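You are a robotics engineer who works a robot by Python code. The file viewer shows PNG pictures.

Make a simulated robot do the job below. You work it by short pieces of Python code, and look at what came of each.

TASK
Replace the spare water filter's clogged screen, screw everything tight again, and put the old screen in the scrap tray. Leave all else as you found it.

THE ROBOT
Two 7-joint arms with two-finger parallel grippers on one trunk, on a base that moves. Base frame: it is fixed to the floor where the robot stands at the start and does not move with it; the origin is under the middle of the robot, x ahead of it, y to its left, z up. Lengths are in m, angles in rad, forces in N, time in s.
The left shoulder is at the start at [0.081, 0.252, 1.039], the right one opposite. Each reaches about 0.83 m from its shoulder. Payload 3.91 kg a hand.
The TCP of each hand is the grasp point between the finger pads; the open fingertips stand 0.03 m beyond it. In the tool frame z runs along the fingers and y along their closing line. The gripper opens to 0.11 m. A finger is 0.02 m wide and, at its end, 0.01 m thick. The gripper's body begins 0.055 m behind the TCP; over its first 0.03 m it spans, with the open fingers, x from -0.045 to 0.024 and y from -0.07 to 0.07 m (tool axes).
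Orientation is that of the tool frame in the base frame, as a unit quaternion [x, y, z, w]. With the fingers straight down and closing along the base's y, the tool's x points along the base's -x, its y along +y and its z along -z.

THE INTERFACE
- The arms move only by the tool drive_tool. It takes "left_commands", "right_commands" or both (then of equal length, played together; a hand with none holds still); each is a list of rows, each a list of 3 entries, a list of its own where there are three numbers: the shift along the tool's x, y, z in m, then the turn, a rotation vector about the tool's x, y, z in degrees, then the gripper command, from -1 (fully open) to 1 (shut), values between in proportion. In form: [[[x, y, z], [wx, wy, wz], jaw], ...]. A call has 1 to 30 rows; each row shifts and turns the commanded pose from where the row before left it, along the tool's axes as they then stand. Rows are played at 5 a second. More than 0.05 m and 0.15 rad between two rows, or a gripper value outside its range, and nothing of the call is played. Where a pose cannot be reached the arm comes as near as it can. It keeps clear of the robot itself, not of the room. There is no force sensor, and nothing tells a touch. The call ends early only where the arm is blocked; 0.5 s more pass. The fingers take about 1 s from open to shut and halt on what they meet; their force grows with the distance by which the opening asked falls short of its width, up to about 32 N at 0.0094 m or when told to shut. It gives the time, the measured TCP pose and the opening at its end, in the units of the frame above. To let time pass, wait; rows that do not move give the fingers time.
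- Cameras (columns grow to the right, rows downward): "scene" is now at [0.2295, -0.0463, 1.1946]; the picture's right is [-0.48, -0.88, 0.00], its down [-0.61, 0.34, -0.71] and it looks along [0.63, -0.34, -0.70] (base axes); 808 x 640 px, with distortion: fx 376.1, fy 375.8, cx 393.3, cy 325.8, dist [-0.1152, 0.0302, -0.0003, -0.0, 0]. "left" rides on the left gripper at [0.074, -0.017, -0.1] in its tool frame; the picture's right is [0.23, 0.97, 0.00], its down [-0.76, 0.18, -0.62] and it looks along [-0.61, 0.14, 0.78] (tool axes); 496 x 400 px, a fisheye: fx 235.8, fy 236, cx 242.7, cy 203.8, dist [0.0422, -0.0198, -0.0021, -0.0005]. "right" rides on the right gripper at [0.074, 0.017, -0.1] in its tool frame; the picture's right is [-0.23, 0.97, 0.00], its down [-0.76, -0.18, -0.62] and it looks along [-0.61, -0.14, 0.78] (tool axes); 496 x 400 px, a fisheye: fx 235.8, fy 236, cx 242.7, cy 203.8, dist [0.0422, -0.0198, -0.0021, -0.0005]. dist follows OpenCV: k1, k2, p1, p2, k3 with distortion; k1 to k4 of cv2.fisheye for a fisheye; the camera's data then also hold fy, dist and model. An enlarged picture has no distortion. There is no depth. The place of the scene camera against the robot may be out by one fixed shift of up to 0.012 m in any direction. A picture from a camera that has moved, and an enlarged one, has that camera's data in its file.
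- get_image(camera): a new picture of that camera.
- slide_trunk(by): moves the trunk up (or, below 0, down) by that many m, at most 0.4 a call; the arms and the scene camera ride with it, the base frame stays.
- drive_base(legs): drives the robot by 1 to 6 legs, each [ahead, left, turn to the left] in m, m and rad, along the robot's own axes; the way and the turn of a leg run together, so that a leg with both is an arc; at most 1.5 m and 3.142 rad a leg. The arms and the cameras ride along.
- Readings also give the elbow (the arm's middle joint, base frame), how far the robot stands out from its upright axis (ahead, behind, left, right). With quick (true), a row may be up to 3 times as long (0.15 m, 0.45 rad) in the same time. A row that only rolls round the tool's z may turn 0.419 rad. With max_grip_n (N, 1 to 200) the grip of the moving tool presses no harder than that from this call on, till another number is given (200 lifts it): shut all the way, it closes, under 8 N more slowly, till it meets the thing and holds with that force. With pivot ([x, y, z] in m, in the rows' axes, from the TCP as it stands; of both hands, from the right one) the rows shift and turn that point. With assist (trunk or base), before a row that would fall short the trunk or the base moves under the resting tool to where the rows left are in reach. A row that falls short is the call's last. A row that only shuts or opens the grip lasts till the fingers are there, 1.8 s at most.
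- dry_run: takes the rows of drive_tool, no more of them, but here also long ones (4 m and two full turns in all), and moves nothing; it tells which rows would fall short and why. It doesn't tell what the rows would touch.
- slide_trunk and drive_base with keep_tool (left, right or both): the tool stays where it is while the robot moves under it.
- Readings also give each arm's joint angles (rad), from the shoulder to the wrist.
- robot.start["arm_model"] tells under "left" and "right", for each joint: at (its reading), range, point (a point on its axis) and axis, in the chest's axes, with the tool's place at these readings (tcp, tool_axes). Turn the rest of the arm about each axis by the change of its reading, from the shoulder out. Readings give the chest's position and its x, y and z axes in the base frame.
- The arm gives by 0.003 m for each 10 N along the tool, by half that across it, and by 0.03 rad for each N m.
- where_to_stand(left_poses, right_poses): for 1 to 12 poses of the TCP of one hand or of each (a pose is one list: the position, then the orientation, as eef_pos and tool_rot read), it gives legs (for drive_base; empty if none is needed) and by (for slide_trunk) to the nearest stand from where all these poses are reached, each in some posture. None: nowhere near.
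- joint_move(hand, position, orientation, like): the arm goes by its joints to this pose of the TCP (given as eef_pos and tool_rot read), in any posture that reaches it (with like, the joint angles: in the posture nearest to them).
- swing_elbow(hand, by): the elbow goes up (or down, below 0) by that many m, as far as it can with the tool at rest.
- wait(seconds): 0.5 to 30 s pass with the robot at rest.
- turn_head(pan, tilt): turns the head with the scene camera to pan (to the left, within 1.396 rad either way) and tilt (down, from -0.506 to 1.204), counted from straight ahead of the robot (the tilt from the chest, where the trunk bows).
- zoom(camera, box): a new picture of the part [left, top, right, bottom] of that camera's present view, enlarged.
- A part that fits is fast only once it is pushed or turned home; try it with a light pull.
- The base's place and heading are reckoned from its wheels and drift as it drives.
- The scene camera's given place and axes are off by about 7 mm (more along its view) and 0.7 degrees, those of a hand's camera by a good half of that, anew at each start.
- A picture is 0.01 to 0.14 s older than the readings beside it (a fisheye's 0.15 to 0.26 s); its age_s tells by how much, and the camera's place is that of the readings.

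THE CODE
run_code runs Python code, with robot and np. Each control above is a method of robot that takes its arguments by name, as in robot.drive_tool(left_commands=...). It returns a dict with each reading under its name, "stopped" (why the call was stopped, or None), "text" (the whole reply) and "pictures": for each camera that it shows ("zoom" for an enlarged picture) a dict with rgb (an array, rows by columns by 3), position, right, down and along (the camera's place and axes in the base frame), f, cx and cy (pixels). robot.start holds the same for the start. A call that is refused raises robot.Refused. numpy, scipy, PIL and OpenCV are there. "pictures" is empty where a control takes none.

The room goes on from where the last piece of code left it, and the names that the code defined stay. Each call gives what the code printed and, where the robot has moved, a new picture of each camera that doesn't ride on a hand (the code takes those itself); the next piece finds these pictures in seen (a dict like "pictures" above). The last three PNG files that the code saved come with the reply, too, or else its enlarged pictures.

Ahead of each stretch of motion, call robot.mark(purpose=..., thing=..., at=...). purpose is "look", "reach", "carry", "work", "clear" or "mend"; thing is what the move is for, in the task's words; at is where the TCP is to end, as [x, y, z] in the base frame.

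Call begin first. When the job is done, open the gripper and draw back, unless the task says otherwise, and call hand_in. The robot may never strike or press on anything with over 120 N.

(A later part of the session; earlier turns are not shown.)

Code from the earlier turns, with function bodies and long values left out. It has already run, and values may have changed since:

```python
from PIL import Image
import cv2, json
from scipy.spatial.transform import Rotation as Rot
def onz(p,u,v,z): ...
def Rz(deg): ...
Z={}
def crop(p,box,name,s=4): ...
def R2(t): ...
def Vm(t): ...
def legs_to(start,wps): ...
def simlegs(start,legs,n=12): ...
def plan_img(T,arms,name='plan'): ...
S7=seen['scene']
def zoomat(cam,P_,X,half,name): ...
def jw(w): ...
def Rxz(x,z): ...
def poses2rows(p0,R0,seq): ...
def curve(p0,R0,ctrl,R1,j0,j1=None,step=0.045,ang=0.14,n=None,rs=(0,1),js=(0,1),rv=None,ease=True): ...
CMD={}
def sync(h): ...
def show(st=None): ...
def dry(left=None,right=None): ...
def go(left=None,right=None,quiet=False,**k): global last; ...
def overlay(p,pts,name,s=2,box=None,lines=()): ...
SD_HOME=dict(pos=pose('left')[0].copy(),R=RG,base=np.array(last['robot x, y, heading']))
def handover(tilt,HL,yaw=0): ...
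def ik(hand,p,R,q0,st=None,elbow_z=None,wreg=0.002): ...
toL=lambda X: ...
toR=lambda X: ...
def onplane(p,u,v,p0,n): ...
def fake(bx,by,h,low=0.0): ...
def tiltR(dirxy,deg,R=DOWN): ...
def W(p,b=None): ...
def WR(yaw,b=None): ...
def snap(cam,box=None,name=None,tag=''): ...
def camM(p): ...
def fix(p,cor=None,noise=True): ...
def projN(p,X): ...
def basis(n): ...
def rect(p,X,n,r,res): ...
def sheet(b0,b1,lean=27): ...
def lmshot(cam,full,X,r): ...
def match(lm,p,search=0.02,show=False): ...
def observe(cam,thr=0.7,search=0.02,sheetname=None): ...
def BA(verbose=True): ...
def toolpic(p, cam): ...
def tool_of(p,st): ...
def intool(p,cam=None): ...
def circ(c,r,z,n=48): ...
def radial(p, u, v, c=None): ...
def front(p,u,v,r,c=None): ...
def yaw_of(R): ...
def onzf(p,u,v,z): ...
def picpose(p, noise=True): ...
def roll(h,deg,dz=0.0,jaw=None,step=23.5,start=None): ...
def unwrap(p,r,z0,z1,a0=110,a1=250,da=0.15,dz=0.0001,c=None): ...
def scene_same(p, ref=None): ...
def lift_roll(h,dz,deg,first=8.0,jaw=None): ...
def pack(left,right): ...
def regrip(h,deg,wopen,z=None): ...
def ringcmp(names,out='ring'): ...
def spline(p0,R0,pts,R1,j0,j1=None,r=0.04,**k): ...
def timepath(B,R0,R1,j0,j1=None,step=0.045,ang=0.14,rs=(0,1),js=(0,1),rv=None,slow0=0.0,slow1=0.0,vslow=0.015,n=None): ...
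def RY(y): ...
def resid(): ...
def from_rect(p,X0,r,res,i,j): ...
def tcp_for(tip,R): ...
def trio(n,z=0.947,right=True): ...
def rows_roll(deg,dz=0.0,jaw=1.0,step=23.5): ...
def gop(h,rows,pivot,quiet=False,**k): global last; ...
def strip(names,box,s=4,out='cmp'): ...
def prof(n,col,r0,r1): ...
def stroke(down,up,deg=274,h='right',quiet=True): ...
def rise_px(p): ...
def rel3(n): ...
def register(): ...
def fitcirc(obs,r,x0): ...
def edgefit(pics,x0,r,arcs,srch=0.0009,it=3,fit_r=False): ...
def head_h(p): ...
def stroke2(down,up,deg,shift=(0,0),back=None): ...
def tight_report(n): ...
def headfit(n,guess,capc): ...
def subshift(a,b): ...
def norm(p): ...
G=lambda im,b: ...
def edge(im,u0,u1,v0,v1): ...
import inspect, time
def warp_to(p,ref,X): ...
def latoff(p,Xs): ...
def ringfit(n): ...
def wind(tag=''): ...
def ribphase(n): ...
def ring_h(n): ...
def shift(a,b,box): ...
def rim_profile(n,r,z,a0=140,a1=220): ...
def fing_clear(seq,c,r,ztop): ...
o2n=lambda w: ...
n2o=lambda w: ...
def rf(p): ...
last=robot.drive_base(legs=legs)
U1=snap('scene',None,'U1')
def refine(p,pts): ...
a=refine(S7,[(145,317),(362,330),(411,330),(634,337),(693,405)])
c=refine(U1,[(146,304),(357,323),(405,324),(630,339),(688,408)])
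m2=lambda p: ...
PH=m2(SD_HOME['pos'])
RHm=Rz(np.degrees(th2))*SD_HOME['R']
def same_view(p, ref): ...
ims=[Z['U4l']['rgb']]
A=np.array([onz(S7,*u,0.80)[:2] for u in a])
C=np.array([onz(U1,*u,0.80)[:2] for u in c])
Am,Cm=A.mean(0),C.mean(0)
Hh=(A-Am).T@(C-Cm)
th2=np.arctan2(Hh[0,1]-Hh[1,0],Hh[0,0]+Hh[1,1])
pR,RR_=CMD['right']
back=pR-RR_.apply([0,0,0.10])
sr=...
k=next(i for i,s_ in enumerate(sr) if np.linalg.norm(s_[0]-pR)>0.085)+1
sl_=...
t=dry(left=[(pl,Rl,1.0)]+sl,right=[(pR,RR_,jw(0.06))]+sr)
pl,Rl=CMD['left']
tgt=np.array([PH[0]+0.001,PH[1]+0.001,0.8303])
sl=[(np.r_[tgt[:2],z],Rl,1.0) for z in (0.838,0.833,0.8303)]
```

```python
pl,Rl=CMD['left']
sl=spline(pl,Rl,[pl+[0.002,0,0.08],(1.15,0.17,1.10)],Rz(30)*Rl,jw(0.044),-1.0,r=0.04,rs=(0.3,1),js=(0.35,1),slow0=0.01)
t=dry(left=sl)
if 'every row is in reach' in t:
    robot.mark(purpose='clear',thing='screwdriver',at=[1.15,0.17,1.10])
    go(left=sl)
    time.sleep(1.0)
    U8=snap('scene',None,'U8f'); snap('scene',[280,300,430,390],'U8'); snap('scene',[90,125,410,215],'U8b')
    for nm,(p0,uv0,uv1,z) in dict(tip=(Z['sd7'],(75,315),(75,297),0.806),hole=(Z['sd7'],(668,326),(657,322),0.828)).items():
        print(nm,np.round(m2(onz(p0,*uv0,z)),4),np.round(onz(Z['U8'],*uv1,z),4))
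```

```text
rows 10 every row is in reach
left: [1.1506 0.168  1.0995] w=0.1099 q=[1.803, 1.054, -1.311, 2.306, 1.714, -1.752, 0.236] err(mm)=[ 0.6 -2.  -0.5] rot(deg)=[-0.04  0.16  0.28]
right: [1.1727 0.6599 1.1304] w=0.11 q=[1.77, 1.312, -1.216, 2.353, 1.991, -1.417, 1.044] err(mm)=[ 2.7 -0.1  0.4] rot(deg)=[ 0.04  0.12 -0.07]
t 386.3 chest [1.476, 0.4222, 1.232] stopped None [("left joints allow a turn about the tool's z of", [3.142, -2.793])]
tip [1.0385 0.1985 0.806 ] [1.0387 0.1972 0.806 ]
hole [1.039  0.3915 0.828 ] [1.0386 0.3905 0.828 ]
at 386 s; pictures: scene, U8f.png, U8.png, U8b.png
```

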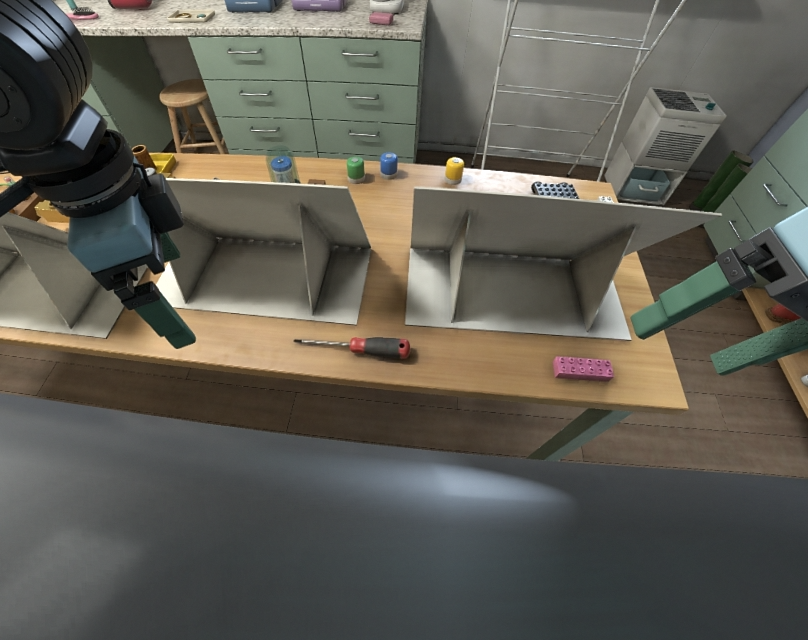

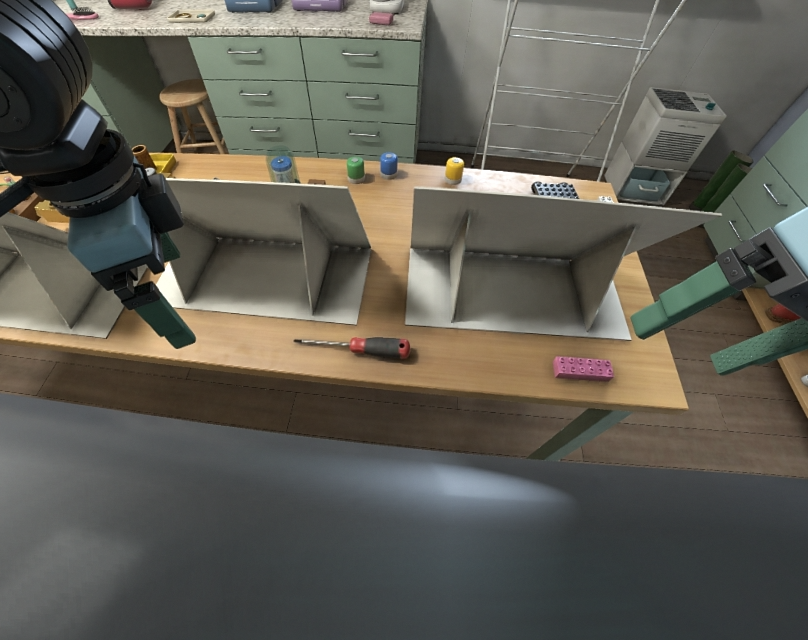

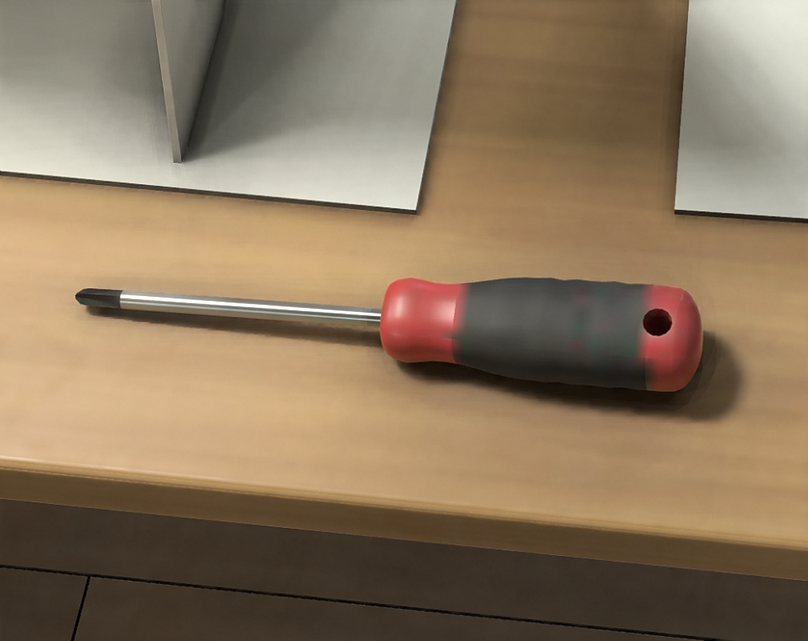

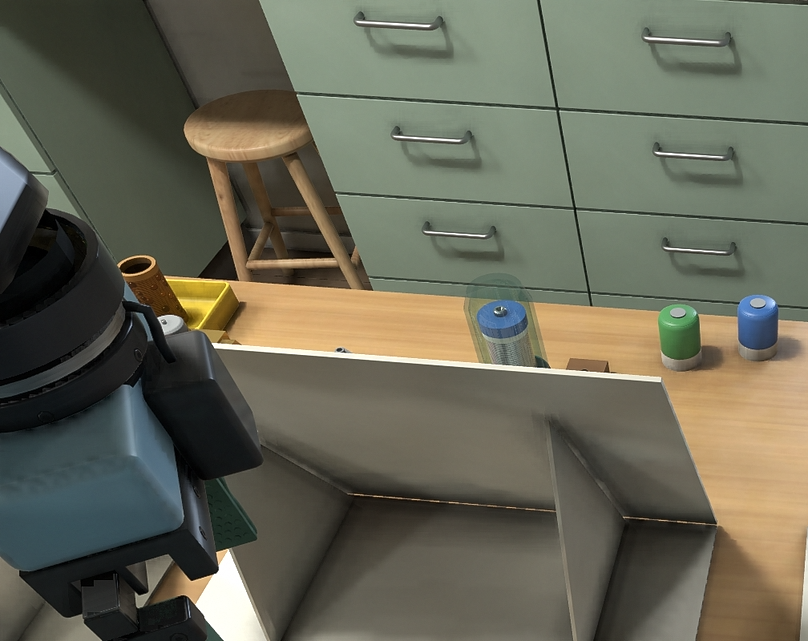

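Request:
hand_in()

```text
Handed in.
```

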